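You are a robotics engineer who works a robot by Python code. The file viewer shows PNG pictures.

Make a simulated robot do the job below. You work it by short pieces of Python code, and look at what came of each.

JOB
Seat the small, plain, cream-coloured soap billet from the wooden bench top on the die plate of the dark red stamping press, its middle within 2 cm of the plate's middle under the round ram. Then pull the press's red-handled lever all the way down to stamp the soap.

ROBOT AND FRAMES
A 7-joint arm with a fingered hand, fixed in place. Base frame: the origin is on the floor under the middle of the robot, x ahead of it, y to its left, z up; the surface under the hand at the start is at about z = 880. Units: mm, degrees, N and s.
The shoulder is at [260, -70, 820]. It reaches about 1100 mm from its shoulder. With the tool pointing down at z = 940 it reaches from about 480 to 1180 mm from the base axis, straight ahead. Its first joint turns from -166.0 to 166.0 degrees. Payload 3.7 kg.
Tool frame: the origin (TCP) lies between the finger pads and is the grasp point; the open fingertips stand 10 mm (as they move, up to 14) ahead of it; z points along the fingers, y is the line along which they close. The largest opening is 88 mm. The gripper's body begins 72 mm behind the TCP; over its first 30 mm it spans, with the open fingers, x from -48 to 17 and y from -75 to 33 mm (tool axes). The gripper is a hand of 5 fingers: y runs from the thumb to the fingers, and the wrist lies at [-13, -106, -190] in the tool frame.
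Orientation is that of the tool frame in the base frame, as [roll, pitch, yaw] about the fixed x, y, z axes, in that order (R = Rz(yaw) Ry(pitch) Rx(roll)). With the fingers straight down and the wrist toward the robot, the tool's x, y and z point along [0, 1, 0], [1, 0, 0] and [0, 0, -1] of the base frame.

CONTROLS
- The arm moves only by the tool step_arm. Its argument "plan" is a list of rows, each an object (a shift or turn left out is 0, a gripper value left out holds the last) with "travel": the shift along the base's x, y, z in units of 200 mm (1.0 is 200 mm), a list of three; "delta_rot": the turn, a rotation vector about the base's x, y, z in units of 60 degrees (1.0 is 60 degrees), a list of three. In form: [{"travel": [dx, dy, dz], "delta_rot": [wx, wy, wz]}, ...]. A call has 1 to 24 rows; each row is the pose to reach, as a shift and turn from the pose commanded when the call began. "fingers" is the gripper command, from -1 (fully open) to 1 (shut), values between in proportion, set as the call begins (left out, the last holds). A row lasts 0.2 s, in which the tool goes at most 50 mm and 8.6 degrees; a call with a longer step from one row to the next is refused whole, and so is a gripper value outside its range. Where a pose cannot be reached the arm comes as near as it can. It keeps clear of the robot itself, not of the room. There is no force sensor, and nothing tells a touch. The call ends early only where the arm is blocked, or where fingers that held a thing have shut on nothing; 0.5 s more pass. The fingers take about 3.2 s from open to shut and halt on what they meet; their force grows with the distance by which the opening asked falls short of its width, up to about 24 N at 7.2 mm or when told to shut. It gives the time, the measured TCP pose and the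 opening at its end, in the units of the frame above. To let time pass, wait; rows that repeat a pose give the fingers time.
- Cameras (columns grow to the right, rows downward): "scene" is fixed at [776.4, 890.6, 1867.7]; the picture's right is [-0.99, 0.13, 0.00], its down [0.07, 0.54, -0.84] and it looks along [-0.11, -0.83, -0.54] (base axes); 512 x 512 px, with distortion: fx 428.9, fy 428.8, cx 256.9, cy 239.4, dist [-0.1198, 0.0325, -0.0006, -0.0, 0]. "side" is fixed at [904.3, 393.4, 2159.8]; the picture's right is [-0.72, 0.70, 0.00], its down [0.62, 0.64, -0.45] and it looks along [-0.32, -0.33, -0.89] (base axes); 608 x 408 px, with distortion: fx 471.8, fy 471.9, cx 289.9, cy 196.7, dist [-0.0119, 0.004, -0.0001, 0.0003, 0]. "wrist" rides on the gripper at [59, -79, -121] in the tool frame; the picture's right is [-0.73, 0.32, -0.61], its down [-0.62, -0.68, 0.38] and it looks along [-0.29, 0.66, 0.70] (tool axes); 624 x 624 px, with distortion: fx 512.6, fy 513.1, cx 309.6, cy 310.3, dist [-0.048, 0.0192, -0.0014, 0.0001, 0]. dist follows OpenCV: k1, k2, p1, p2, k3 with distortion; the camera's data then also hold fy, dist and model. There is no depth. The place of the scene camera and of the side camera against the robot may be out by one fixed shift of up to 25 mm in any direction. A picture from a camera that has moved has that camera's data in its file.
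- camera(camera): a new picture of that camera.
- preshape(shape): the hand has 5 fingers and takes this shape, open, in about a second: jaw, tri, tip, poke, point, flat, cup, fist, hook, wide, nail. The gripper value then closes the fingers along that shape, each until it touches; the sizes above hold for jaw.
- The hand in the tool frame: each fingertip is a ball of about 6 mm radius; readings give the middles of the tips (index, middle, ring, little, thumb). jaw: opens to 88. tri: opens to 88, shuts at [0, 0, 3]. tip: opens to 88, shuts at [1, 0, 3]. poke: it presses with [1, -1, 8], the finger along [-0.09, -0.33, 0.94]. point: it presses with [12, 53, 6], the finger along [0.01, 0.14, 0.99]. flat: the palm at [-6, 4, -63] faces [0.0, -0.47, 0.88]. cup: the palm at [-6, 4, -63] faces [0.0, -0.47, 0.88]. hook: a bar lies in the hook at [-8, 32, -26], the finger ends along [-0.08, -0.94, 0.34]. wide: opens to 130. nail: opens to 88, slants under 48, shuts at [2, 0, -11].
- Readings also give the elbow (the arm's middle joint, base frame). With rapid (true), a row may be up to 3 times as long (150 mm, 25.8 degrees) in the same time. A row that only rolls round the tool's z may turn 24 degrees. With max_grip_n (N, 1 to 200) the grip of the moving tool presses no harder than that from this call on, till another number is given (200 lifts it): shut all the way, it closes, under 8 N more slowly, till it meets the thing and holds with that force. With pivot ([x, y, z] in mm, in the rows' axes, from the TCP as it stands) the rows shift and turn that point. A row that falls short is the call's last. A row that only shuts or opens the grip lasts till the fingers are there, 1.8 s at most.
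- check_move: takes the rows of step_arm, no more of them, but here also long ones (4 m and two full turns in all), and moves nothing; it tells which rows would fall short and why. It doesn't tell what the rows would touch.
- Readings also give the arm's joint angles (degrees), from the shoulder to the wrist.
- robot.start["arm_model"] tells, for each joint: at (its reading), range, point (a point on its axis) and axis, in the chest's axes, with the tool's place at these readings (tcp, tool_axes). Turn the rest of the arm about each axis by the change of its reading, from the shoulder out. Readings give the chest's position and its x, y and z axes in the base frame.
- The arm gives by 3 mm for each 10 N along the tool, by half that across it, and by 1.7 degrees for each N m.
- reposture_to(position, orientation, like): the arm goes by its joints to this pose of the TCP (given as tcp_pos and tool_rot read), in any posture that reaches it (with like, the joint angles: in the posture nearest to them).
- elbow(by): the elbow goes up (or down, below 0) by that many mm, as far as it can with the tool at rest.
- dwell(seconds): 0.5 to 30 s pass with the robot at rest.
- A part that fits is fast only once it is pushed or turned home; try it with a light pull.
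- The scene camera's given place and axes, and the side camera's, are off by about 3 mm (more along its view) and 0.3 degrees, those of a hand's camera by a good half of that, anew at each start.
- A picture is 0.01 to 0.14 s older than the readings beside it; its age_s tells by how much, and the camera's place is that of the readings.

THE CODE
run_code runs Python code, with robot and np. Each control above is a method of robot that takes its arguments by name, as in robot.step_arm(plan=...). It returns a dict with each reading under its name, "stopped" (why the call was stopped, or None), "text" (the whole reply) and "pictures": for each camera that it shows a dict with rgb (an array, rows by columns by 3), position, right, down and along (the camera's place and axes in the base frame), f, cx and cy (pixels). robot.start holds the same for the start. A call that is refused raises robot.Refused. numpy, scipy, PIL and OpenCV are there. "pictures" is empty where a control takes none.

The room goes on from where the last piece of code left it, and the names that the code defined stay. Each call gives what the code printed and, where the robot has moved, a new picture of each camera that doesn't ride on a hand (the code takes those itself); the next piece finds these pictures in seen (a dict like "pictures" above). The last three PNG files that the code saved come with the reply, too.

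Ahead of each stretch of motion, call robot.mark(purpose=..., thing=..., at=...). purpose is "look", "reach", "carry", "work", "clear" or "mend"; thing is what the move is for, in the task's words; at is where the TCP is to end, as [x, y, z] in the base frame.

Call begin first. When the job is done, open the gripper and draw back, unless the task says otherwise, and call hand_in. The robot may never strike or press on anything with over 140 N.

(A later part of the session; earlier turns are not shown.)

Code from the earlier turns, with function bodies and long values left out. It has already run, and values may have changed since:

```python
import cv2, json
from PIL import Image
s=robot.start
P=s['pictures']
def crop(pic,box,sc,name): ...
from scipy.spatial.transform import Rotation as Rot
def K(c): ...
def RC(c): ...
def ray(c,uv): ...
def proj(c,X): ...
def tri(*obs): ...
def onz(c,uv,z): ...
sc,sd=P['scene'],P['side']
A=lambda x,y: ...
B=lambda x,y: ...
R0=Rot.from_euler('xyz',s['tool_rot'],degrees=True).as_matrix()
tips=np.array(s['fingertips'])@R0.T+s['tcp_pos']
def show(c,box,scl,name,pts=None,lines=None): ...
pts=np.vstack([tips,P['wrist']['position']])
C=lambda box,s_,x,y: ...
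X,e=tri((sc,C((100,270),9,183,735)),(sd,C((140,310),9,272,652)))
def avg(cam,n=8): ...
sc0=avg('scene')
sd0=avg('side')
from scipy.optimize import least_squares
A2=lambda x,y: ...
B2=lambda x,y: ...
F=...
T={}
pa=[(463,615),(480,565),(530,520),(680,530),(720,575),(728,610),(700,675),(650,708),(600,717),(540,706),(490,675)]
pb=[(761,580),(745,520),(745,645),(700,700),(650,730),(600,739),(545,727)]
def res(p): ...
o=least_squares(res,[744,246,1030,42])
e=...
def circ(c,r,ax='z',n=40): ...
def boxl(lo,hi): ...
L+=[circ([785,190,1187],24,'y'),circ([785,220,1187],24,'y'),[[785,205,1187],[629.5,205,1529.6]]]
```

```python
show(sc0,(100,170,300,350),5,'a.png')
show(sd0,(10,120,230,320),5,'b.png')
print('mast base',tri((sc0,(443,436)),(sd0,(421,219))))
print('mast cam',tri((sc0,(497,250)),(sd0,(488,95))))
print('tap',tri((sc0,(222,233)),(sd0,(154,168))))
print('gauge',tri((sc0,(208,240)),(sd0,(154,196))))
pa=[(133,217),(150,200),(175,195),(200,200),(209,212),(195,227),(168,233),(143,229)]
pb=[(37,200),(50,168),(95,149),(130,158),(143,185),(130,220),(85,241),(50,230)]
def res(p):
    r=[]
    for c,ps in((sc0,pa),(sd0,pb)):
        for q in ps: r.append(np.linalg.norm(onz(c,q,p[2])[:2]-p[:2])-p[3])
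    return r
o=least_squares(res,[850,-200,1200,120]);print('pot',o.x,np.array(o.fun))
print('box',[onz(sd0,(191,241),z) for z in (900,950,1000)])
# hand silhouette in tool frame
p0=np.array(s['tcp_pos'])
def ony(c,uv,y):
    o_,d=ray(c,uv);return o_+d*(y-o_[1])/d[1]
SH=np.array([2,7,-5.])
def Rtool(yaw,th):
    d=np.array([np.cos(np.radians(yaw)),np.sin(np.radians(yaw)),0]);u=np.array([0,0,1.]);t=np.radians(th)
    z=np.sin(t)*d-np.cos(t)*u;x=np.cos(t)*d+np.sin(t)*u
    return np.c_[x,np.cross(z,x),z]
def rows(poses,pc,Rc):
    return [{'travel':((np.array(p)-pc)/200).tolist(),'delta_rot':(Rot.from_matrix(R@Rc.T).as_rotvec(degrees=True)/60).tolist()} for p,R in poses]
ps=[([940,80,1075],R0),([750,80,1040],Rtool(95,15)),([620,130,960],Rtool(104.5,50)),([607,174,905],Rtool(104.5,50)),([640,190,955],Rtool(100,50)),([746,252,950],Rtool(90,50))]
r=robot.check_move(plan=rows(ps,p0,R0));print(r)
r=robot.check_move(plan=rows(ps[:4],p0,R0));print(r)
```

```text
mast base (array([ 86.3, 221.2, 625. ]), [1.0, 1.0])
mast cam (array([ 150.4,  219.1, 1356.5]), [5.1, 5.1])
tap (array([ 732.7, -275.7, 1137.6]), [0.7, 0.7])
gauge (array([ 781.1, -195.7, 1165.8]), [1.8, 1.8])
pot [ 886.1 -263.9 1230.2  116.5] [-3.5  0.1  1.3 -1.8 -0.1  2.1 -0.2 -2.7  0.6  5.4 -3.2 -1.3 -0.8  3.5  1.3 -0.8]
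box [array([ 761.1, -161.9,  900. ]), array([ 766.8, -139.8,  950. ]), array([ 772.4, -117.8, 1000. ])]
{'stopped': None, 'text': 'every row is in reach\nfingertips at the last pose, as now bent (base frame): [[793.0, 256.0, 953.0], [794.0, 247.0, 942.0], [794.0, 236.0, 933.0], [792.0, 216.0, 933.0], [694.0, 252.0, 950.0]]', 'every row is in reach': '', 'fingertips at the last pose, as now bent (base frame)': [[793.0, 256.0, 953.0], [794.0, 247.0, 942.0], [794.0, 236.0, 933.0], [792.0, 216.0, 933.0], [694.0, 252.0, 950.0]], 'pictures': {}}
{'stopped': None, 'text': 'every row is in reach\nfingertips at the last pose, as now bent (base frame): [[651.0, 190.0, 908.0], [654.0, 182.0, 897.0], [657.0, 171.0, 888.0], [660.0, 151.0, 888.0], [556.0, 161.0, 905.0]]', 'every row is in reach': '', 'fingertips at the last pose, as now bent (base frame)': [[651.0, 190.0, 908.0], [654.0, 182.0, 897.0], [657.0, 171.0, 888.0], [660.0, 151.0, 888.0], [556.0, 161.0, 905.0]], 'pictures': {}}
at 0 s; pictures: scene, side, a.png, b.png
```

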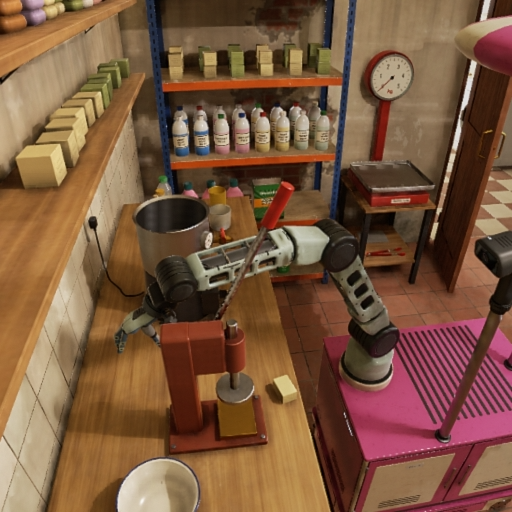

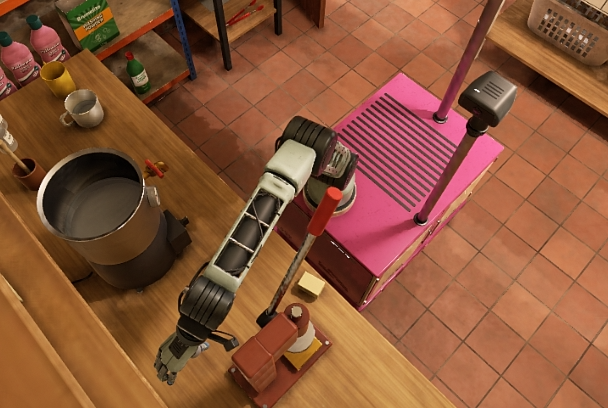

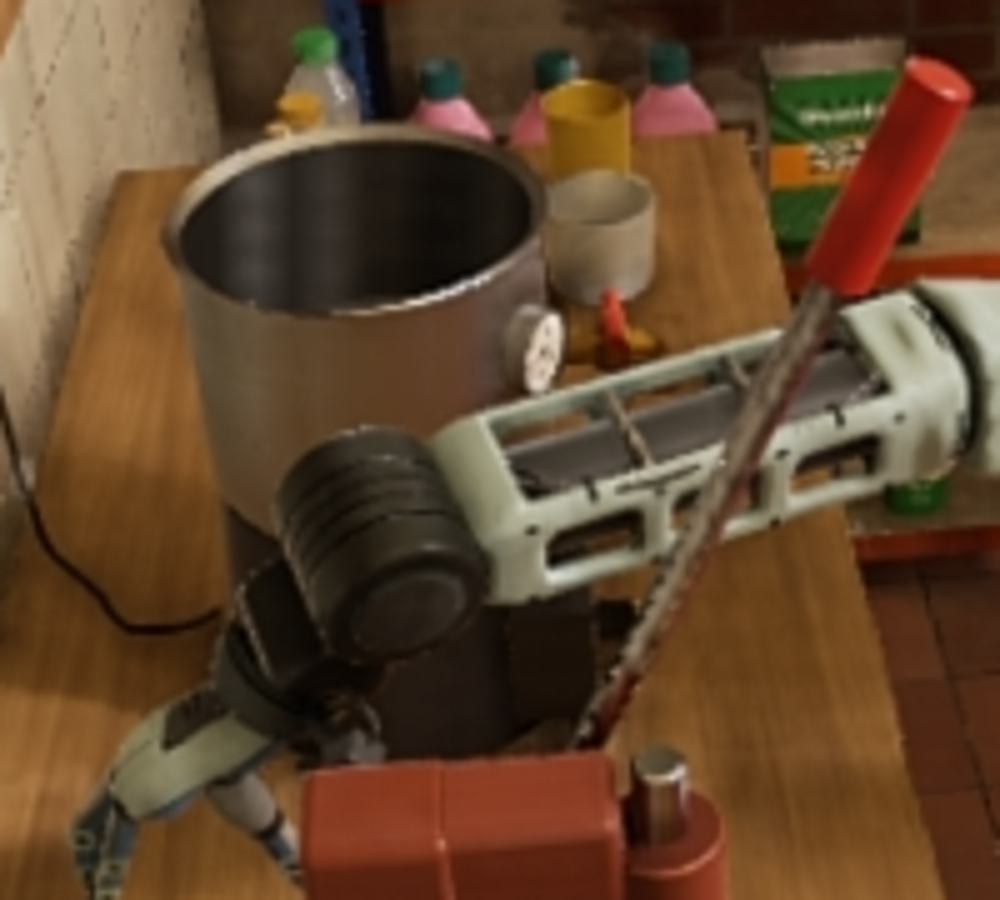

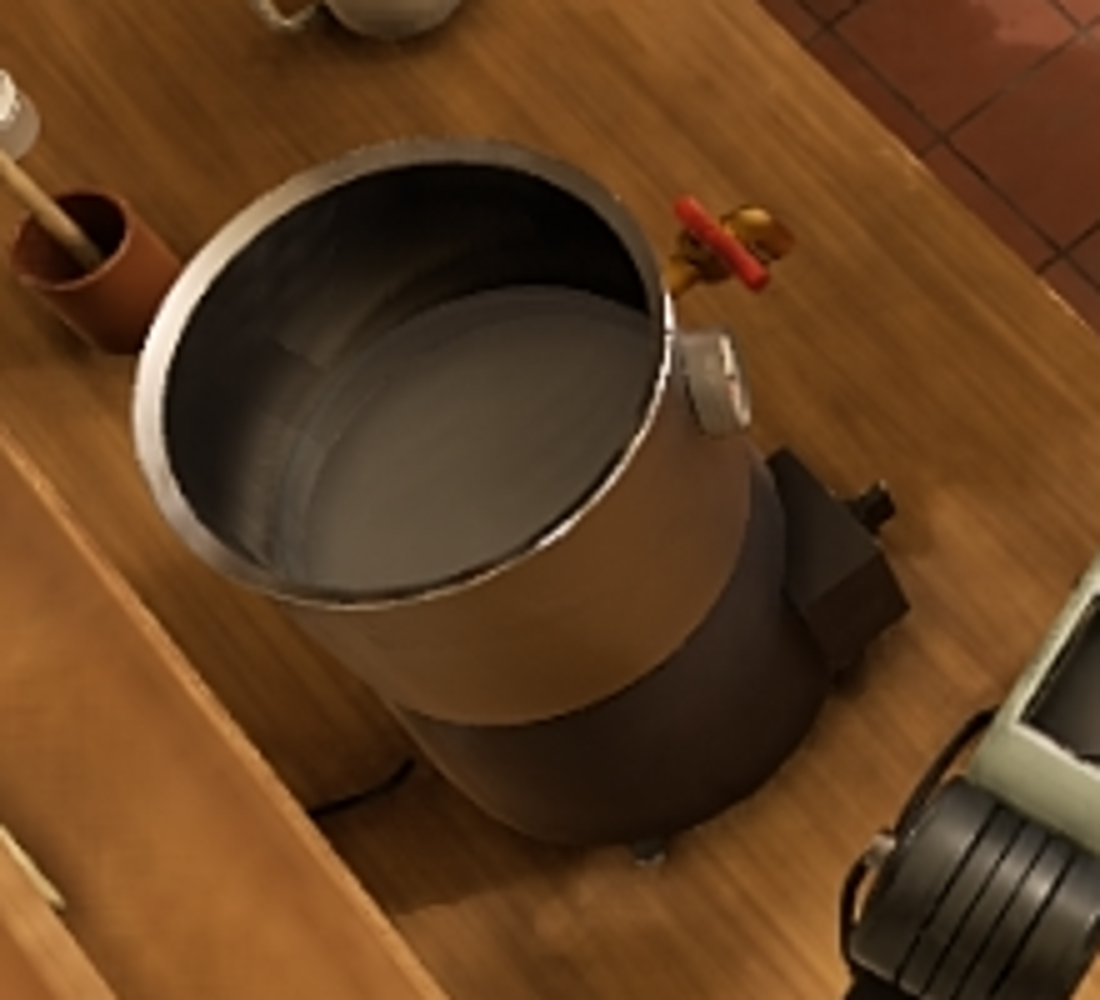

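```python
AM=s['arm_model'];CP=np.array(s['chest position']);CA=np.array(s['chest axes']).T
def fk(q):
    R=np.eye(3);t=np.zeros(3);pts=[];axs=[]
    for i in range(7):
        p=np.array(AM['point'][i]);a=np.array(AM['axis'][i]);a=a/np.linalg.norm(a)
        pts.append(CA@(R@p+t)+CP);axs.append(CA@R@a)
        Ri=Rot.from_rotvec(a*np.radians(q[i]-AM['at'][i])).as_matrix()
        t=t+R@(p-Ri@p);R=R@Ri
    return CA@(R@np.array(AM['tcp'])+t)+CP,CA@R@np.array(AM['tool_axes']).T,np.array(pts),np.array(axs)
def ik(p,R,q):
    q=np.array(q,float)
    for it in range(100):
        pc,Rc,pts,axs=fk(q)
        e=np.r_[(p-pc)/300,Rot.from_matrix(R@Rc.T).as_rotvec()]
        if np.linalg.norm(e)<1e-4:break
        J=np.vstack([np.cross(axs,pc-pts).T/300,axs.T])
        dq=J.T@np.linalg.solve(J@J.T+1e-3*np.eye(6),e);dq*=min(1,0.1/np.abs(dq).max())
        q+=np.degrees(dq)
    return q
from scipy.spatial.transform import Slerp
def dense(ps,mm=30,deg=6):
    out=[]
    for (p,R),(p2,R2) in zip(ps[:-1],ps[1:]):
        p=np.array(p,float);p2=np.array(p2,float);rv=Rot.from_matrix(R2@R.T).as_rotvec()
        n=max(1,int(np.ceil(max(np.linalg.norm(p2-p)/mm,np.degrees(np.linalg.norm(rv))/deg))))
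        out+=[(p+(p2-p)*k/n,Rot.from_rotvec(rv*k/n).as_matrix()@R) for k in range(1,n+1)]
    return out
def sim(ps,q):
    for a,b in zip(ps[:-1],ps[1:]):
        for p,R in dense([a,b]): q=ik(p,R,q)
        f=fk(q);print('tcp',f[0],'q',q,'elbow',f[2][3],'wrist',f[2][5])
    return q
q0=np.array(s['joint angles']);print(fk(q0)[0],(fk(q0)[2][5:]-p0)@R0)
q=sim([(p0,R0)]+ps,q0)
PIV=np.array([790,212,1176.])
def lever(ang,r=340,phi=0,off=(0,0,0)):
    a=np.radians(ang);rad=np.array([-np.sin(a),0,np.cos(a)]);tan=np.array([-np.cos(a),0,-np.sin(a)]);Y=np.array([0,1.,0])
    f=np.radians(phi);z=np.cos(f)*Y+np.sin(f)*tan;R=np.c_[rad,np.cross(z,rad),z]
    return PIV+r*rad-R@np.array(off),R
for phi in(0,20,37,55):
    print(phi)
    sim([ps[-1],([700,120,1000],Rtool(90,50)),([660,100,1450],lever(24.5,phi=phi)[1])]+[lever(a,phi=phi,off=(-10,5,-30)) for a in(24.5,45,60,75,90,105,120,135)],q)
```

```text
[ 968.   139.6 1075.5] [[ -14.1 -107.8 -190.4]
 [ -14.1  -65.6 -134.6]]
tcp [ 940.   80. 1075.] q [-13.5  16.7  -0.   77.6 -10.5  50.   17.6] elbow [ 430.3  -29.4 1254.4] wrist [ 834.4   67.3 1264.9]
tcp [ 750.   80. 1040.] q [ -9.9  -6.7   1.6 111.9  13.6  36.8   3.4] elbow [ 247.8  -71.2 1287.8] wrist [ 649.8    9.7 1220. ]
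tcp [620. 130. 960.] q [-24.6 -13.4 -16.9 139.1  78.   40.8 -47.9] elbow [ 203.3 -109.8 1282.7] wrist [ 555.9  -45.1 1072.3]
tcp [607. 174. 905.] q [-28.6  -8.6 -13.6 144.6  96.8  36.2 -64.2] elbow [ 240.1  -92.7 1286.9] wrist [ 542.9   -1.1 1017.3]
tcp [640. 190. 955.] q [-29.6 -10.1 -11.5 137.4  89.5  30.  -49.4] elbow [ 229.2  -97.7 1286.1] wrist [ 562.4   20.4 1067.3]
tcp [746. 252. 950.] q [-32.    2.6  -8.3 125.4 105.2  19.4 -54.1] elbow [ 317.5  -41.9 1283.7] wrist [ 640.1   98.5 1062.3]
0
tcp [ 700.  120. 1000.] q [-24.2 -10.8 -15.7 130.8  76.6  30.  -35. ] elbow [ 222.1 -100.  1285.4] wrist [ 594.1  -33.5 1112.3]
tcp [ 660.  100. 1450.] q [-28.5 -18.1 -21.   96.   93.1  47.2 -18.3] elbow [ 173.3 -134.8 1275.1] wrist [ 568.9  -89.8 1394.6]
tcp [ 640.3  242.  1492.4] q [-31.4 -14.2  -5.8  88.   89.4  29.1 -12.8] elbow [ 200.2 -112.1 1282.1] wrist [ 549.2   52.2 1437. ]
tcp [ 539.  242. 1420.] q [-29.6 -25.6   0.2 110.6 126.7  36.8 -66.5] elbow [ 118.8 -150.9 1258.5] wrist [ 473.1   52.2 1336.1]
tcp [ 484.4  242.  1346.7] q [-25.  -30.2   4.8 125.2 138.7  53.  -90.3] elbow [  79.8 -150.9 1243.8] wrist [ 442.4   52.2 1248.6]
tcp [ 450.6  242.  1261.8] q [ -22.8  -29.8    7.4  137.8  142.3   72.1 -110.6] elbow [  78.3 -141.1 1245. ] wrist [ 435.5   52.2 1156.2]
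tcp [ 440.  242. 1171.] q [ -20.8  -22.3    8.8  146.9  138.4   92.9 -132.7] elbow [ 129.1 -113.2 1266.9] wrist [ 452.7   52.2 1065.1]
tcp [ 453.2  242.  1080.6] q [ -17.6   -7.6    9.5  150.7  125.   110.1 -160.3] elbow [ 239.2  -69.8 1287.4] wrist [492.9  52.2 981.6]
tcp [489.4 242.  996.7] q [ -15.6    9.     7.6  147.6  105.1  116.6 -189.5] elbow [ 369.3  -34.2 1273.8] wrist [553.3  52.2 911.3]
tcp [546. 242. 925.] q [ -14.6   22.1    4.3  138.9   89.3  115.3 -210.2] elbow [ 467.5  -13.2 1236.1] wrist [629.9  52.2 859.1]
20
tcp [ 700.  120. 1000.] q [-24.2 -10.8 -15.7 130.8  76.6  30.  -35. ] elbow [ 222.1 -100.  1285.4] wrist [ 594.1  -33.5 1112.3]
tcp [ 660.  100. 1450.] q [-27.9  -8.5 -28.5  83.9  89.4  74.5 -11.3] elbow [ 241.7 -102.9 1286.4] wrist [ 633.7 -114.5 1424.1]
tcp [ 631.2  238.5 1488.3] q [-33.7  -8.  -14.9  78.5  83.2  55.8  -5.1] elbow [ 246.5  -92.6 1287.2] wrist [ 605.    23.9 1462.4]
tcp [ 531.9  238.5 1412.9] q [-37.6 -21.7 -10.3 101.6  93.6  49.5 -41. ] elbow [ 159.4 -157.7 1268.3] wrist [ 516.4   23.9 1379.5]
tcp [ 479.4  238.5 1338.1] q [-38.9 -28.3  -8.  116.7 104.1  50.7 -69.3] elbow [ 120.9 -190.7 1249.9] wrist [ 473.1   23.9 1301.8]
tcp [ 448.1  238.5 1252.2] q [-38.4 -31.1  -6.6 130.2 112.7  57.7 -96.9] elbow [ 102.9 -201.3 1240.5] wrist [ 451.3   23.9 1215.5]
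tcp [ 440.   238.5 1161.1] q [ -37.2  -28.5   -7.   141.3  116.5   69.1 -123.6] elbow [ 115.9 -186.5 1249.4] wrist [ 452.7   23.9 1126.5]
tcp [ 455.8  238.5 1071. ] q [ -35.7  -18.7   -9.8  148.5  114.4   82.9 -151. ] elbow [ 175.2 -140.6 1274.6] wrist [ 477.    23.9 1040.8]
tcp [494.4 238.5 988. ] q [ -33.5   -3.2  -13.4  149.9  107.1   95.5 -178.7] elbow [ 278.7  -70.  1287.6] wrist [522.7  23.9 964.4]
tcp [553.1 238.5 917.9] q [ -30.8   12.6  -15.9  144.9   99.   102.9 -202.5] elbow [ 387.8   -7.8 1266.1] wrist [586.5  23.9 902.4]
37
tcp [ 700.  120. 1000.] q [-24.2 -10.8 -15.7 130.8  76.6  30.  -35. ] elbow [ 222.1 -100.  1285.4] wrist [ 594.1  -33.5 1112.3]
tcp [ 660.  100. 1450.] q [-24.1   1.5 -31.3  71.   92.9  96.5  -6.7] elbow [ 313.7  -70.3 1285. ] wrist [ 692.2 -115.3 1450.8]
tcp [ 624.8  232.9 1485.3] q [-34.1  -0.1 -21.6  67.1  85.   78.5  -1. ] elbow [ 301.3  -61.4 1286.1] wrist [ 657.    17.7 1486.1]
tcp [ 526.9  232.9 1407.9] q [-38.1 -16.1 -14.4  91.5  80.   67.5 -29.8] elbow [ 196.4 -134.  1279. ] wrist [ 556.8   17.7 1419.9]
tcp [ 475.9  232.9 1331.9] q [-39.4 -24.6 -10.9 107.4  81.7  61.3 -52.2] elbow [ 145.  -175.7 1260.9] wrist [ 501.7   17.7 1351.2]
tcp [ 446.2  232.9 1245.3] q [-40.9 -30.1  -9.4 121.8  86.7  57.1 -77.5] elbow [ 115.9 -204.7 1244.1] wrist [ 466.1   17.7 1270.7]
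tcp [ 440.   232.9 1154. ] q [ -41.9  -31.3   -9.8  134.5   94.    56.4 -106.3] elbow [ 111.7 -213.4 1239.7] wrist [ 452.7   17.7 1183.6]
tcp [ 457.6  232.9 1064.1] q [ -41.5  -26.4  -12.3  144.3  101.2   61.  -137.9] elbow [ 139.3 -189.7 1255.8] wrist [ 462.2   17.7 1096. ]
tcp [497.9 232.9 981.9] q [ -40.1  -14.1  -16.7  149.6  105.1   70.9 -169.4] elbow [ 211.3 -127.6 1281.7] wrist [ 494.1   17.7 1013.9]
tcp [558.1 232.9 912.9] q [ -37.6    2.5  -20.8  148.6  105.1   82.7 -196.8] elbow [ 317.1  -45.7 1283.9] wrist [546.1  17.7 942.9]
55
tcp [ 700.  120. 1000.] q [-24.2 -10.8 -15.7 130.8  76.6  30.  -35. ] elbow [ 222.1 -100.  1285.4] wrist [ 594.1  -33.5 1112.3]
tcp [ 660.  100. 1450.] q [-16.9  12.2 -28.1  54.5  99.8 115.3   0.4] elbow [ 395.6  -49.9 1267.7] wrist [ 751.4  -95.6 1477.7]
tcp [ 619.9  225.1 1483.1] q [-29.7  10.5 -23.9  50.9  92.3 100.5   5.2] elbow [ 375.8  -24.2 1271.3] wrist [ 711.3   29.5 1510.8]
tcp [ 523.1  225.1 1404.1] q [-39.2  -8.7 -18.   79.1  72.8  87.3 -23.2] elbow [ 245.   -99.8 1286.7] wrist [ 599.    29.5 1462.1]
tcp [ 473.2  225.1 1327.2] q [-40.  -19.1 -12.3  96.3  66.3  76.3 -41.5] elbow [ 179.6 -150.1 1273.8] wrist [ 531.5   29.5 1402.9]
tcp [ 444.8  225.1 1240.1] q [-40.4 -26.6  -8.7 112.   64.7  65.4 -60.9] elbow [ 134.  -186.5 1255.1] wrist [ 481.6   29.5 1328.3]
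tcp [ 440.   225.1 1148.6] q [-42.1 -30.9  -7.8 126.1  67.7  54.4 -83.7] elbow [ 113.7 -211.  1241.2] wrist [ 452.7   29.5 1243.3]
tcp [ 459.   225.1 1058.9] q [ -45.9  -30.5  -10.6  138.2   77.7   44.4 -114.1] elbow [ 126.3 -219.9 1242.4] wrist [ 446.8   29.5 1153.7]
tcp [500.6 225.1 977.2] q [ -47.7  -23.3  -16.   147.    96.9   43.3 -155.1] elbow [ 170.1 -187.1 1263.9] wrist [ 464.2   29.5 1065.6]
tcp [561.9 225.1 909.1] q [ -44.8   -8.5  -20.8  150.4  112.    55.6 -192.4] elbow [ 250.  -102.  1286.7] wrist [503.9  29.5 985.1]
at 0 s; pictures: none, as the robot has not moved
```

```python
robot.mark(purpose='reach',thing='soap billet',at=[607,172,905])
r=robot.preshape(shape='tri');print(r['text'])
w=robot.camera(camera='wrist')['pictures']['wrist']
def pose(r): return np.array(r['tcp_pos']),Rot.from_euler('xyz',r['tool_rot'],degrees=True).as_matrix()
def tipsW(r):
    p,R=pose(r);return np.array(r['fingertips'])@R.T+p
show(w,(0,0,624,624),1.5,'a.png',tipsW(r))
def shifted(c,SH):
    c=dict(c);c['position']=np.array(c['position'])+SH;return c
c1=shifted(avg('scene',4),SH);c2=shifted(avg('side',4),SH)
L=[np.array([[17,y,-160],[17,y,20]])@R0.T+p0 for y in range(-100,61,20)]+[np.array([[17,-100,z],[17,60,z]])@R0.T+p0 for z in range(-160,21,20)]
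show(c1,(100,270,200,370),9,'b.png',tipsW(r),L)
show(c2,(140,310,250,400),9,'c.png',tipsW(r))
```

```text
clock: 0.9
tcp_pos: [969.5, 141.4, 1074.3]
tool_rot: [-179.9, 0.0, 90.0]
finger_gap: 86.5
shape: tri
fingertips: [[7.1, 49.2, 1.6], [-7.6, 50.4, 3.0], [-21.1, -5.3, -41.7], [-30.8, -6.7, -47.4], [-0.8, -50.0, 1.3]]
joint angles: [-18.3, 22.7, -0.2, 68.8, -13.4, 53.7, 22.7]
elbow: [468.4, -2.4, 1232.7]
chest position: [262.0, -0.1, 819.0]
chest axes: [[1.0, 0.0, -0.0012], [0.0, 1.0, 0.0], [0.0012, 0.0, 1.0]]
at 1 s; pictures: scene, side, a.png, b.png, c.png
```

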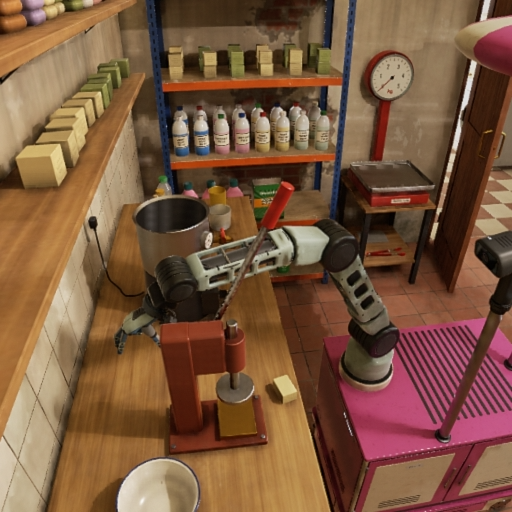

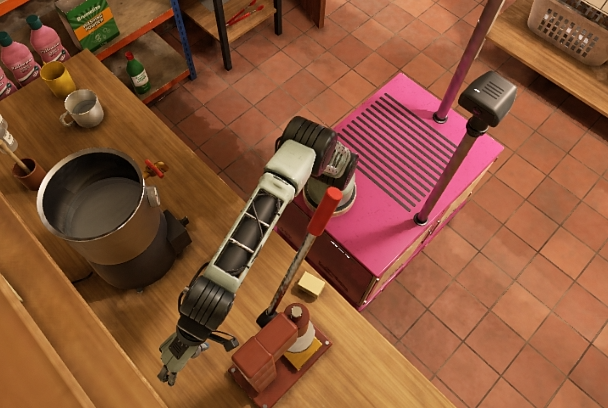

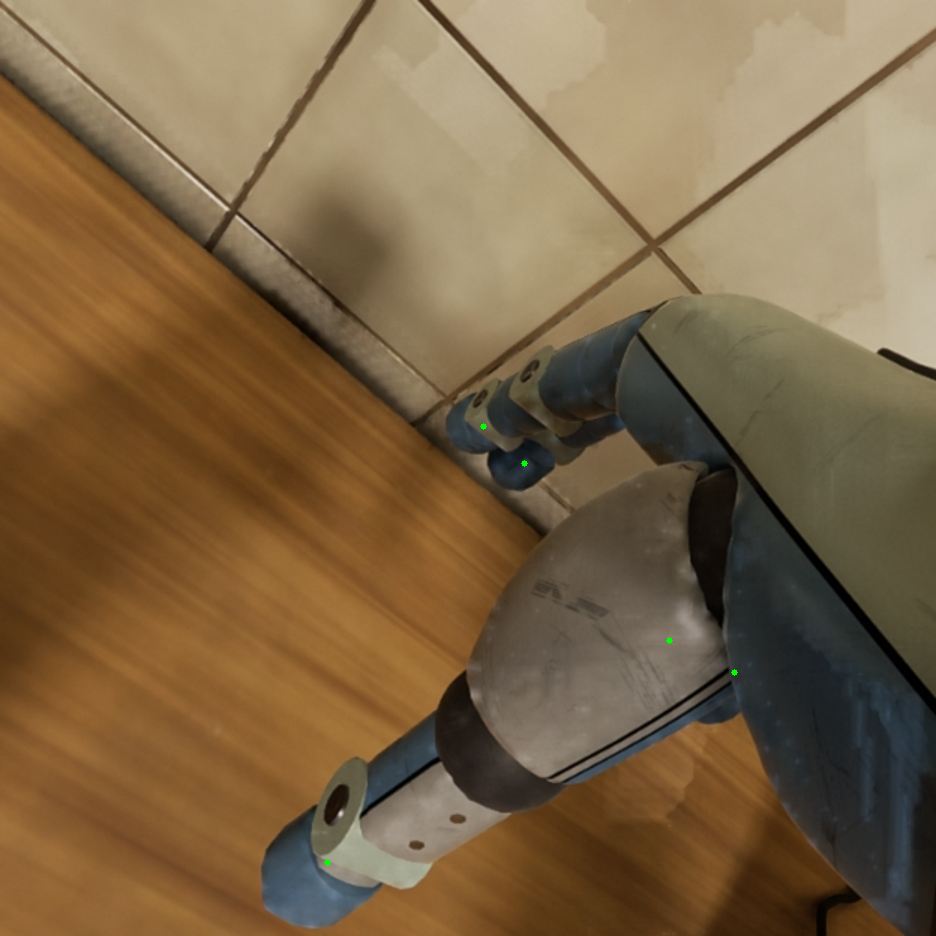

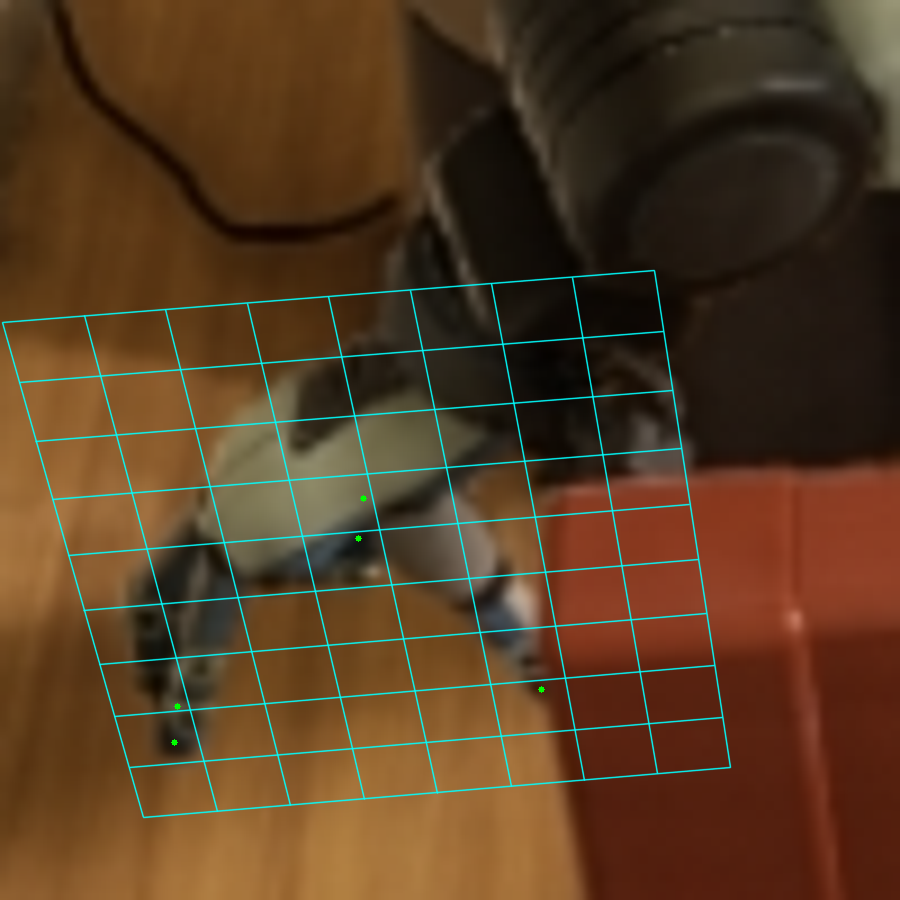

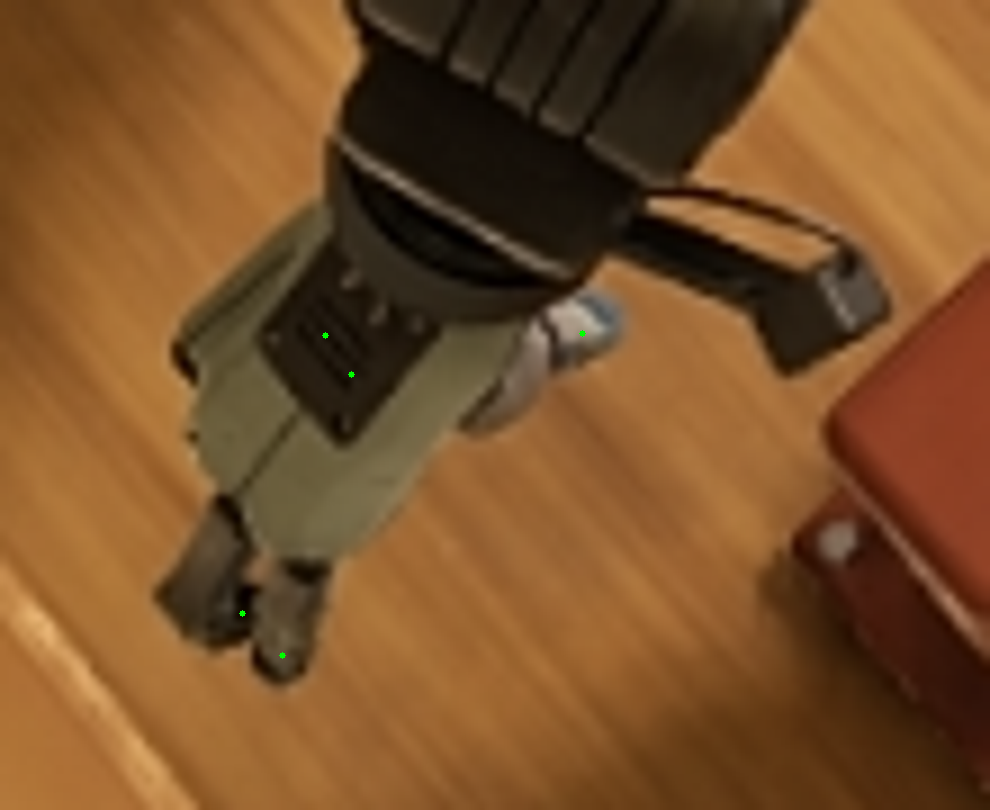

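```python
from scipy.interpolate import PchipInterpolator, CubicSpline
CMD={'p':np.array(r['tcp_pos']),'R':pose(r)[1]}
def smooth(ps,mm=40,deg=7,ease=True,n=None):
    P_=np.array([p for p,R in ps],float);Rb=ps[0][1]
    V=np.array([Rot.from_matrix(R@Rb.T).as_rotvec(degrees=True) for p,R in ps])
    d=np.maximum(np.linalg.norm(np.diff(P_,axis=0),axis=1)/mm,np.linalg.norm(np.diff(V,axis=0),axis=1)/deg)
    t=np.r_[0,np.cumsum(d)];f=PchipInterpolator(t,np.c_[P_,V])
    if n is None: n=int(np.ceil(t[-1]))+(2 if ease else 0)
    wv=np.ones(n)
    if ease and n>=4: wv[[0,-1]]=.35;wv[[1,-2]]=.7
    u=np.cumsum(wv)/wv.sum()*t[-1]
    return [(x[:3],Rot.from_rotvec(x[3:],degrees=True).as_matrix()@Rb) for x in f(u)]
def go(path,**kw):
    global r
    r=robot.step_arm(plan=rows(path,CMD['p'],CMD['R']),**kw)
    CMD['p'],CMD['R']=np.array(path[-1][0],float),path[-1][1]
    p,R=pose(r);print(r['text']);print('stopped',r['stopped'],'err',p-CMD['p'],Rot.from_matrix(R@CMD['R'].T).as_rotvec(degrees=True))
    return r
cur=lambda:(CMD['p'],CMD['R'])
TH=46
Rg=Rtool(104.5,TH);dv=np.array([np.cos(np.radians(104.5)),np.sin(np.radians(104.5)),0])
soap=np.mean([T['soap%d'%i] for i in(1,2,3,4)],0)+SH;print(soap)
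pg=soap-11*dv+[0,0,-11]
pre=pg-40*dv+[0,0,55]
path=smooth([cur(),([950,90,1072],R0),([860,62,1060],Rtool(92,6)),([730,75,1020],Rtool(98,26)),(pre,Rg)])
print(len(path))
q=np.array(r['joint angles'])
for p,R in path:
    q=ik(p,R,q);print(p,'cam',p+R@[85,-105,-145],'wrist',fk(q)[2][5],q)
ck=robot.check_move(plan=rows(path+[(pg,Rg)],*cur()));print(ck['text'])
if 'every row is in reach' in ck['text']:
    robot.mark(purpose='reach',thing='soap billet',at=pg.tolist())
    go(path)
    w1=avg('wrist',3)
    top=np.array([T['soap%d'%i] for i in(1,2,3,4,1)])+SH
    show(w1,(0,0,624,624),2,'a.png',tipsW(r)[[0,1,4]],[top,top-[0,0,31]]+boxl(np.array([699,189,903])+SH,np.array([789,299,921])+SH)+[circ(np.array([743.4,246.4,1038.8])+SH,44)])
    sc1=avg('scene',4);sd1=avg('side',4);r1=r
    show(shifted(sc1,SH),(230,300,350,420),8,'b.png',tipsW(r)[[0,1,4]])
    show(shifted(sd1,SH),(240,210,350,320),9,'c.png',tipsW(r)[[0,1,4]])
```

```text
[607.5 174.3 916. ]
13
[ 966.8  126.1 1074. ] cam [ 862.1  211.1 1219.2] wrist [ 861.2  113.4 1264. ] [-17.1  21.9  -0.1  70.1 -12.7  53.   21.4]
[ 957.2   99.8 1072.9] cam [ 852.4  184.8 1218.1] wrist [ 851.6   87.1 1262.8] [-14.9  19.6   0.   73.7 -11.4  51.3  19.2]
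[ 934.4   79.8 1070.2] cam [ 829.4  163.1 1216.1] wrist [ 828.8   65.1 1260. ] [-13.2  15.9   0.2  79.4 -10.1  48.9  17.6]
[ 896.1   66.6 1065.5] cam [ 789.9  142.  1214.9] wrist [ 790.8   42.1 1254.5] [-11.1  10.5   1.   87.5  -6.2  45.3  14.9]
[ 856.5   62.  1059.3] cam [ 749.   126.6 1212.8] wrist [ 751.9   24.6 1246.5] [-9.3  5.4  1.8 95.  -0.8 42.1 11.4]
[ 819.8   63.5 1050.8] cam [ 711.6  113.2 1209.2] wrist [ 717.     9.  1234.7] [ -7.7   1.    2.2 101.7   7.4  39.4   5.9]
[ 782.9   67.2 1039.5] cam [ 674.9   96.9 1203. ] wrist [ 683.7   -9.2 1217.7] [ -6.8  -3.    1.3 108.5  19.3  37.5  -2.9]
[ 747.1   72.2 1026.7] cam [ 640.4   80.4 1193.5] wrist [ 652.8  -26.2 1196.5] [ -7.6  -6.5  -1.1 115.   32.   36.8 -12.7]
[ 713.6   78.6 1013.1] cam [ 609.    67.1 1181. ] wrist [ 624.6  -38.9 1173.2] [ -9.3  -9.4  -3.8 121.   43.   37.1 -21.5]
[681.6  90.  997.5] cam [ 580.4   59.1 1165.1] wrist [ 599.1  -45.2 1146.9] [-11.6 -11.7  -6.3 126.8  53.   37.8 -29.4]
[650.9 105.6 980. ] cam [ 554.5   55.4 1145.7] wrist [ 576.   -45.9 1117.2] [-14.2 -13.3  -8.3 132.5  62.9  38.7 -37. ]
[630.3 118.3 966.9] cam [ 537.9   54.7 1130.2] wrist [ 561.2  -43.9 1094.6] [-16.1 -13.9  -9.3 136.3  70.1  39.6 -42.6]
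[620.3 124.9 960. ] cam [ 530.    54.8 1121.9] wrist [ 554.2  -42.3 1082.8] [-17.  -14.   -9.8 138.3  73.8  40.2 -45.5]
every row is in reach
fingertips at the last pose, as now bent (base frame): [[654.0, 181.0, 910.0], [657.0, 172.0, 899.0], [613.0, 118.0, 920.0], [615.0, 107.0, 916.0], [559.0, 151.0, 905.0]]
clock: 4.6
tcp_pos: [616.0, 124.0, 961.3]
tool_rot: [-180.0, -46.0, 104.2]
finger_gap: 86.5
shape: tri
fingertips: [[7.1, 49.2, 1.6], [-7.6, 50.4, 3.0], [-20.9, -6.6, -46.0], [-31.4, -6.4, -52.2], [-0.8, -50.0, 1.3]]
joint angles: [-17.6, -14.8, -10.0, 138.5, 73.3, 39.7, -44.5]
elbow: [186.6, -99.8, 1283.6]
joints allow a turn about the tool's z of: [200.0, -130.0]
chest position: [261.6, -0.3, 819.2]
chest axes: [[1.0, 0.0, -0.0008], [0.0, 1.0, 0.0003], [0.0008, -0.0003, 1.0]]
stopped None err [-4.3 -0.9  1.3] [-0.   0.  -0.3]
at 5 s; pictures: scene, side, a.png, b.png, c.png
```

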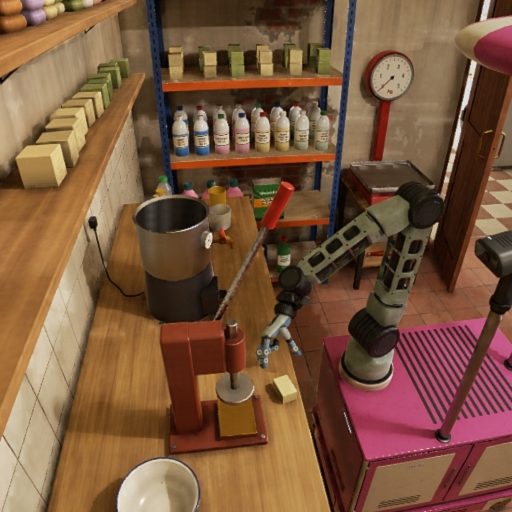

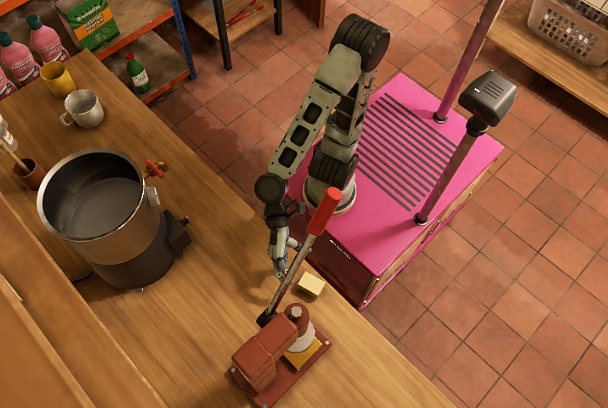

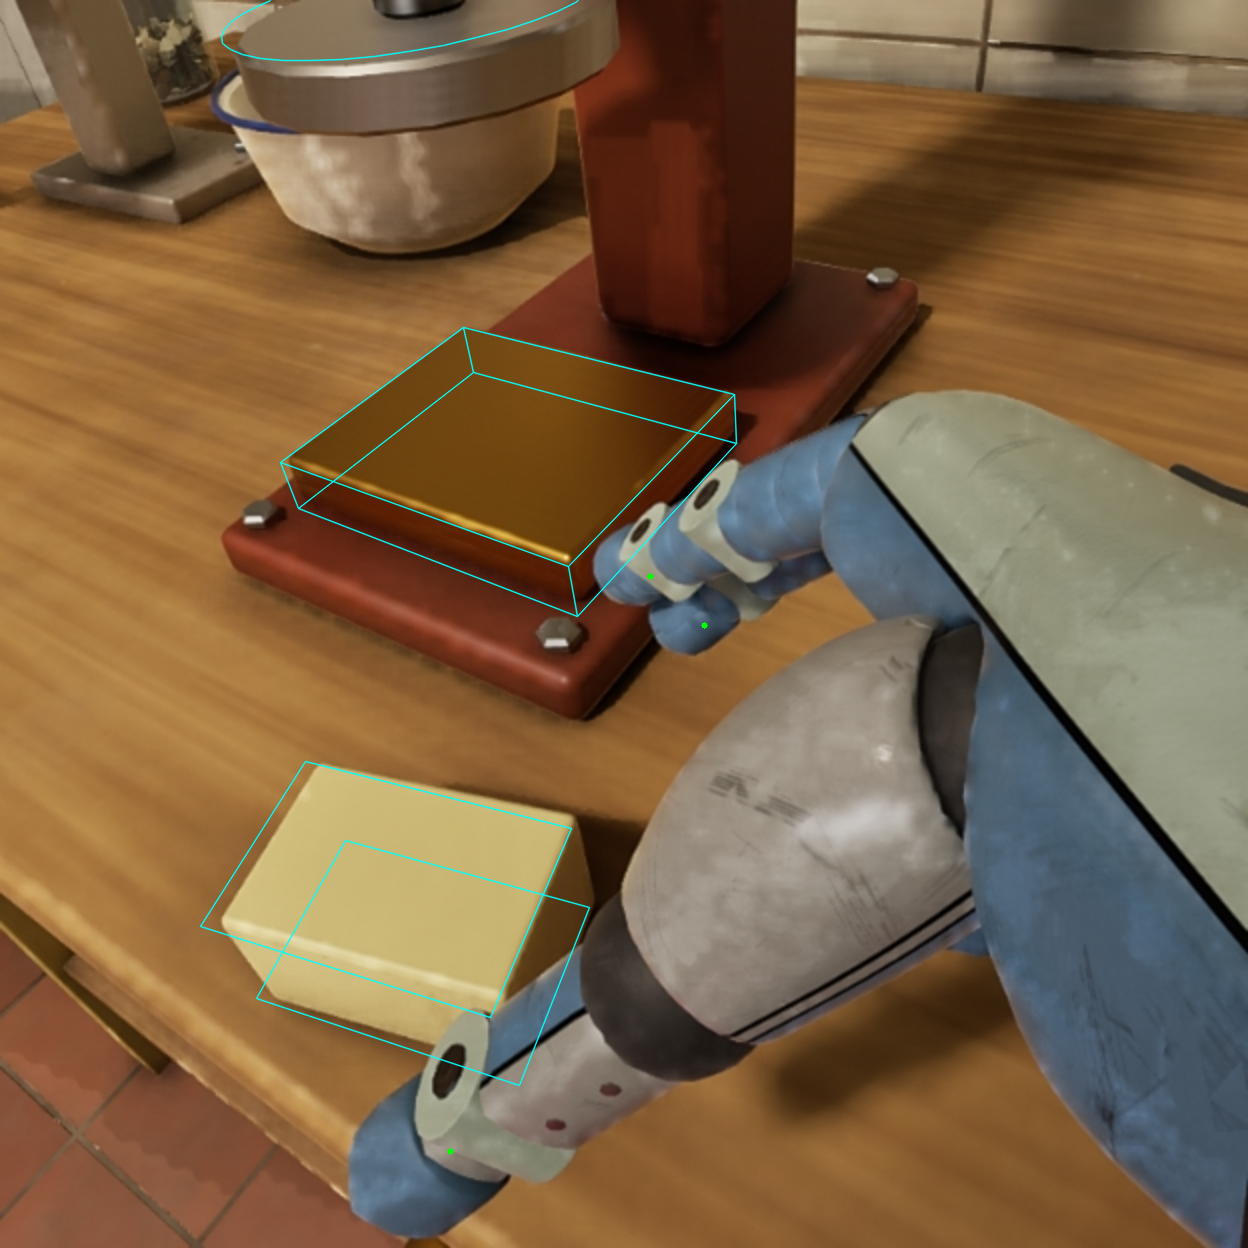

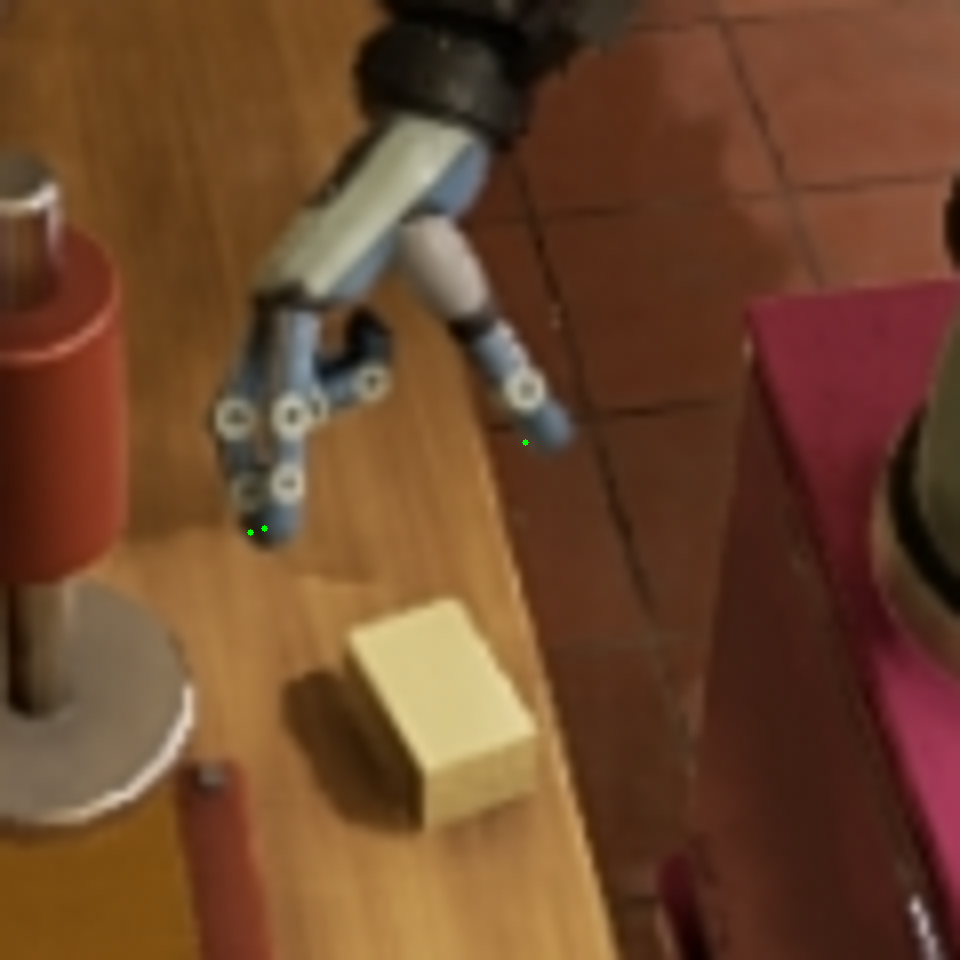

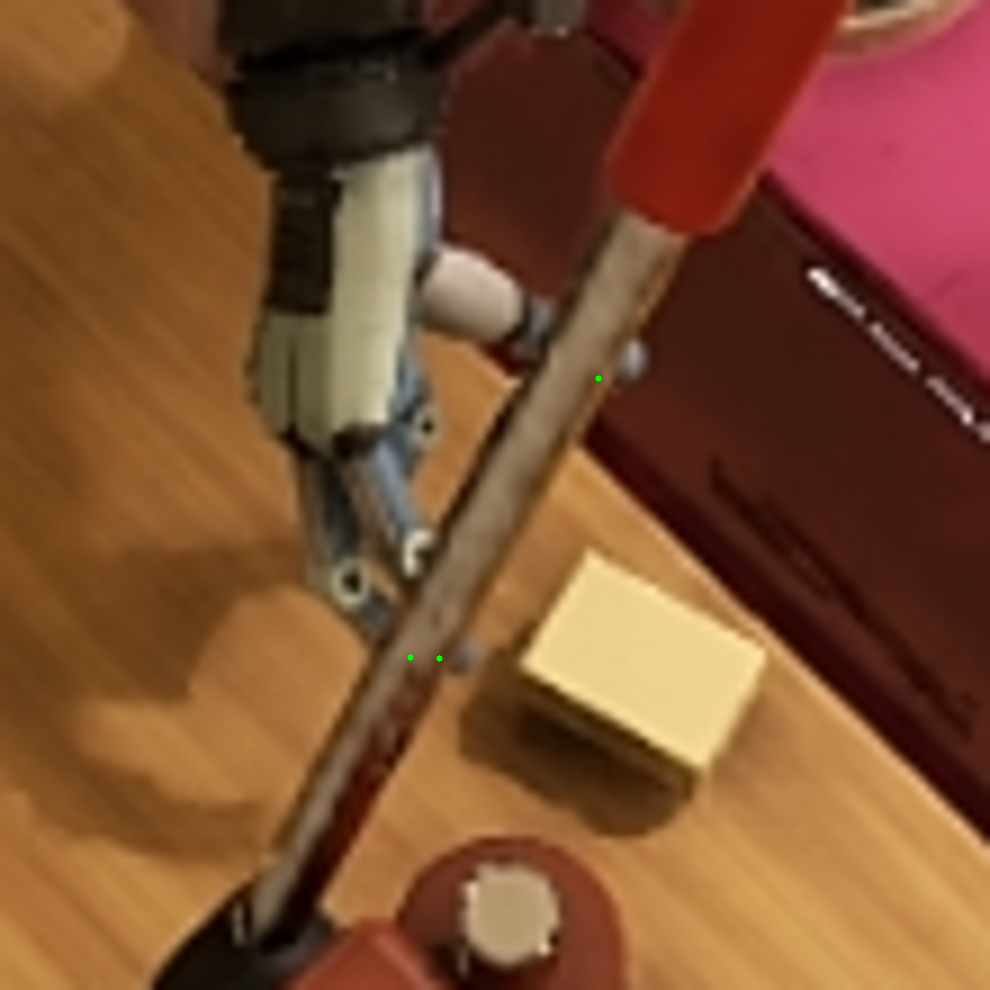

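```python
W=lambda x,y:C((0,0),2,x,y)
for z in(912,915,918):
    cs=np.array([onz(w1,W(*q),z) for q in((577,816),(500,997),(219,918),(317,762))]);print(z,cs.mean(0),np.linalg.norm(cs-np.roll(cs,1,0),axis=1),np.degrees(np.arctan2(*(cs[2]-cs[1]+cs[3]-cs[0])[[1,0]])))
# shift from shared features
obs=[(A2(790,953),B2(856,661),W(259,509)),(A2(743,678),None,W(559,630)),(None,B2(104,880),W(882,273)),
(A2(747,935),B2(819,674),W(283,460)),(A2(493,952),B2(627,884),W(463,328)),
(A2(862,553),B2(621,190),W(577,816)),(A2(957,523),B2(685,89),W(500,997)),(A2(1029,638),B2(843,180),W(219,918)),(A2(931,675),B2(783,287),W(317,762))]
def pts_for(S):
    out=[];rs=[]
    for a,b,c in obs:
        ob=[(cc,u) for cc,u in((shifted(sc0,S),a),(shifted(sd0,S),b),(w1,c)) if u is not None]
        X,_=tri(*ob);out.append(X)
        for cc,u in ob:
            o_,d=ray(cc,u);rs+=list(np.cross(d,X-o_))
    return np.array(out),np.r_[rs,(S-np.array([4,7,-4]))*.5]
o=least_squares(lambda S:pts_for(S)[1],SH);print(o.x,np.abs(o.fun).max());print(pts_for(o.x)[0])
SH2=o.x
dc=np.array([743.4,245,1038.8])+SH2
show(w1,(0,0,624,624),2,'a.png',None,[circ(dc,43),circ(dc-[0,0,16],43)])
print(dc)
```

```text
912 [611.7 176.2 912. ] [63.1 41.4 62.3 40.8] 105.49633809717056
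915 [610.6 174.3 915. ] [62.  40.7 61.2 40.1] 105.49633809717062
918 [609.6 172.3 918. ] [60.9 40.  60.2 39.4] 105.49633809717058
[ 5.1  7.9 -6.7] 1.9802788528364772
[[690.5 311.2 903. ]
 [690.6 193.7 902.9]
 [908.7 194.8 903.3]
 [704.2 308.  913.7]
 [792.4 307.7 915.7]
 [638.7 150.2 914.2]
 [598.9 140.1 913.9]
 [582.7 199.3 914.5]
 [622.5 210.7 913.8]]
[ 748.5  252.9 1032.1]
at 5 s; pictures: a.png
```

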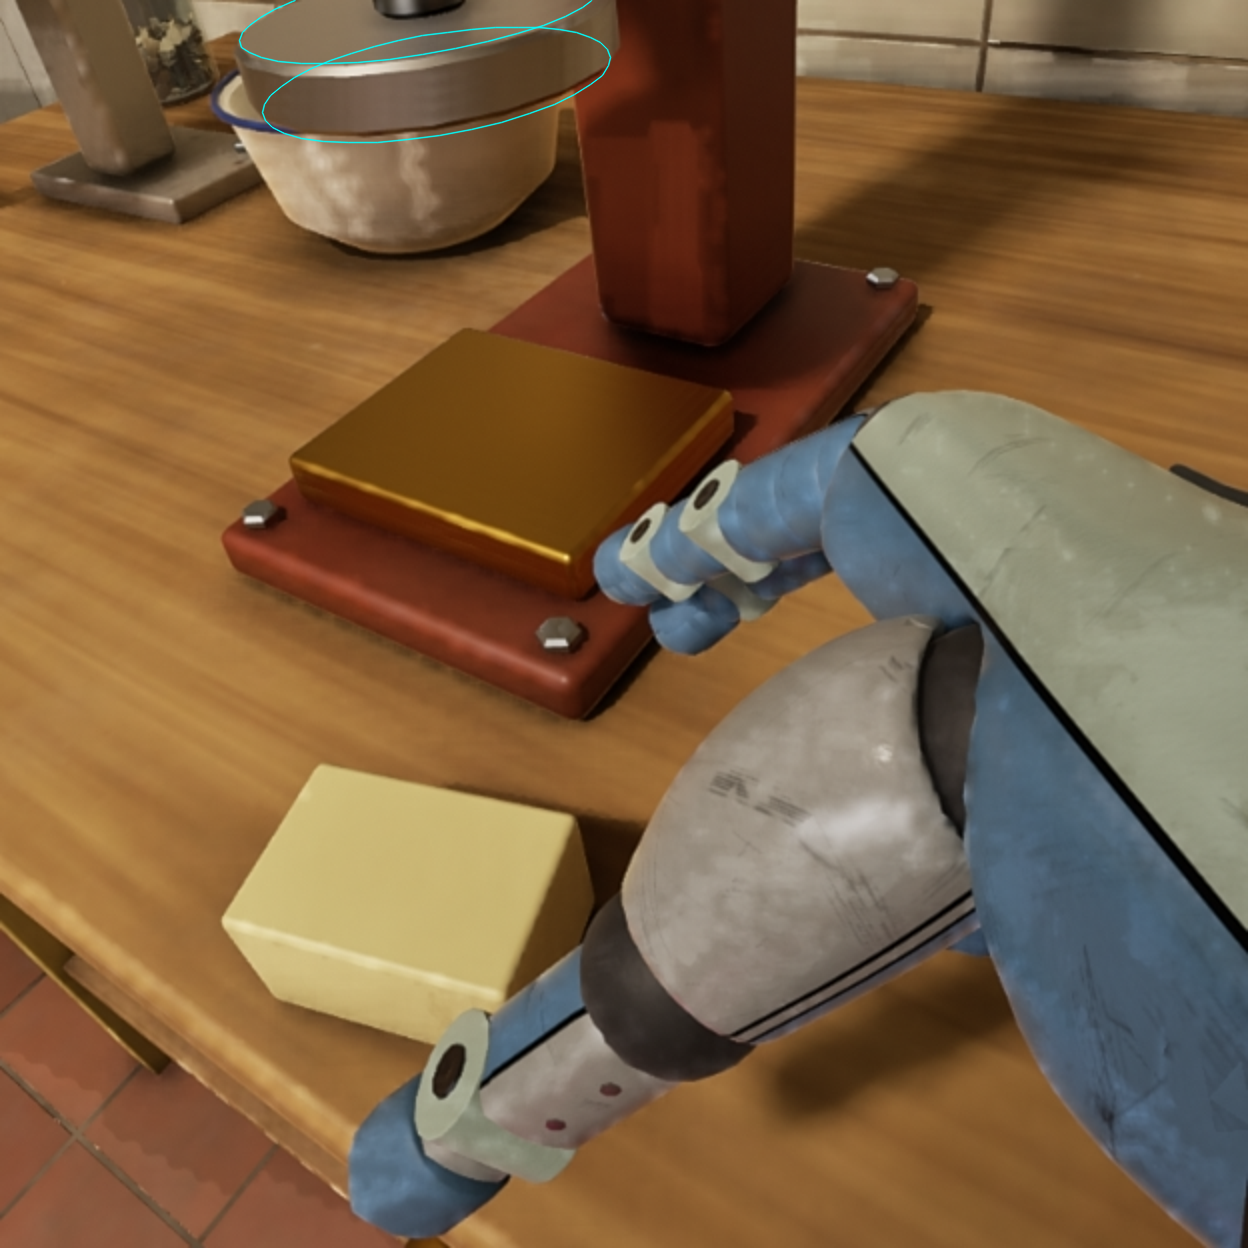

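```python
SH=SH2
CMD['p'],CMD['R']=pose(r)
Rg=Rtool(105,TH);dv=np.array([np.cos(np.radians(105)),np.sin(np.radians(105)),0])
soap=np.array([610.7,175,914.]);pg=soap-9*dv+[0,0,-11]
robot.mark(purpose='reach',thing='soap billet',at=pg.tolist())
path=smooth([cur(),(pg-8*dv+[0,0,18],Rg),(pg,Rg)],mm=20)
go(path,fingers=-0.5)
w=avg('wrist',2);show(w,(0,0,624,624),1.5,'a.png',[pose(r)[0]])
if r['stopped'] is None and np.linalg.norm(pose(r)[0]-pg)<4:
    go([cur()],fingers=1,max_grip_n=12)
    w2=avg('wrist',2);show(w2,(0,0,624,624),1.5,'b.png',[pose(r)[0]])
show(shifted(avg('scene',4),SH),(240,330,330,420),10,'c.png',tipsW(r)[[0,1,4]])
```

```text
clock: 6.5
tcp_pos: [615.2, 168.3, 904.4]
tool_rot: [-179.9, -46.1, 105.2]
finger_gap: 69.0
shape: tri
fingertips: [[7.3, 39.1, 3.6], [-6.5, 39.5, 3.0], [-20.8, -6.3, -47.3], [-30.2, -7.5, -50.9], [0.1, -39.6, 2.9]]
joint angles: [-21.4, -8.3, -7.5, 142.7, 90.9, 35.4, -61.2]
elbow: [238.5, -84.7, 1287.9]
joints allow a turn about the tool's z of: [10.0, -130.0]
chest position: [261.7, -0.3, 819.1]
chest axes: [[1.0, 0.0, -0.0008], [0.0, 1.0, 0.0002], [0.0008, -0.0002, 1.0]]
stopped None err [2.2 2.  1.4] [0.1 0.1 0.3]
clock: 8.8
tcp_pos: [615.1, 168.3, 904.4]
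tool_rot: [-179.9, -46.1, 105.2]
finger_gap: 34.1
shape: tri
fingertips: [[7.0, 18.8, 3.7], [-7.0, 19.3, 2.6], [-20.7, -5.4, -49.3], [-30.8, -7.8, -54.7], [-0.1, -29.7, 2.6]]
joint angles: [-21.4, -8.3, -7.5, 142.8, 90.9, 35.4, -61.2]
elbow: [238.5, -84.7, 1287.9]
joints allow a turn about the tool's z of: [10.0, -130.0]
chest position: [261.7, -0.3, 819.1]
chest axes: [[1.0, 0.0, -0.0009], [0.0, 1.0, 0.0002], [0.0009, -0.0002, 1.0]]
stopped None err [2.1 2.  1.4] [0.1 0.1 0.3]
at 9 s; pictures: scene, side, a.png, b.png, c.png
```

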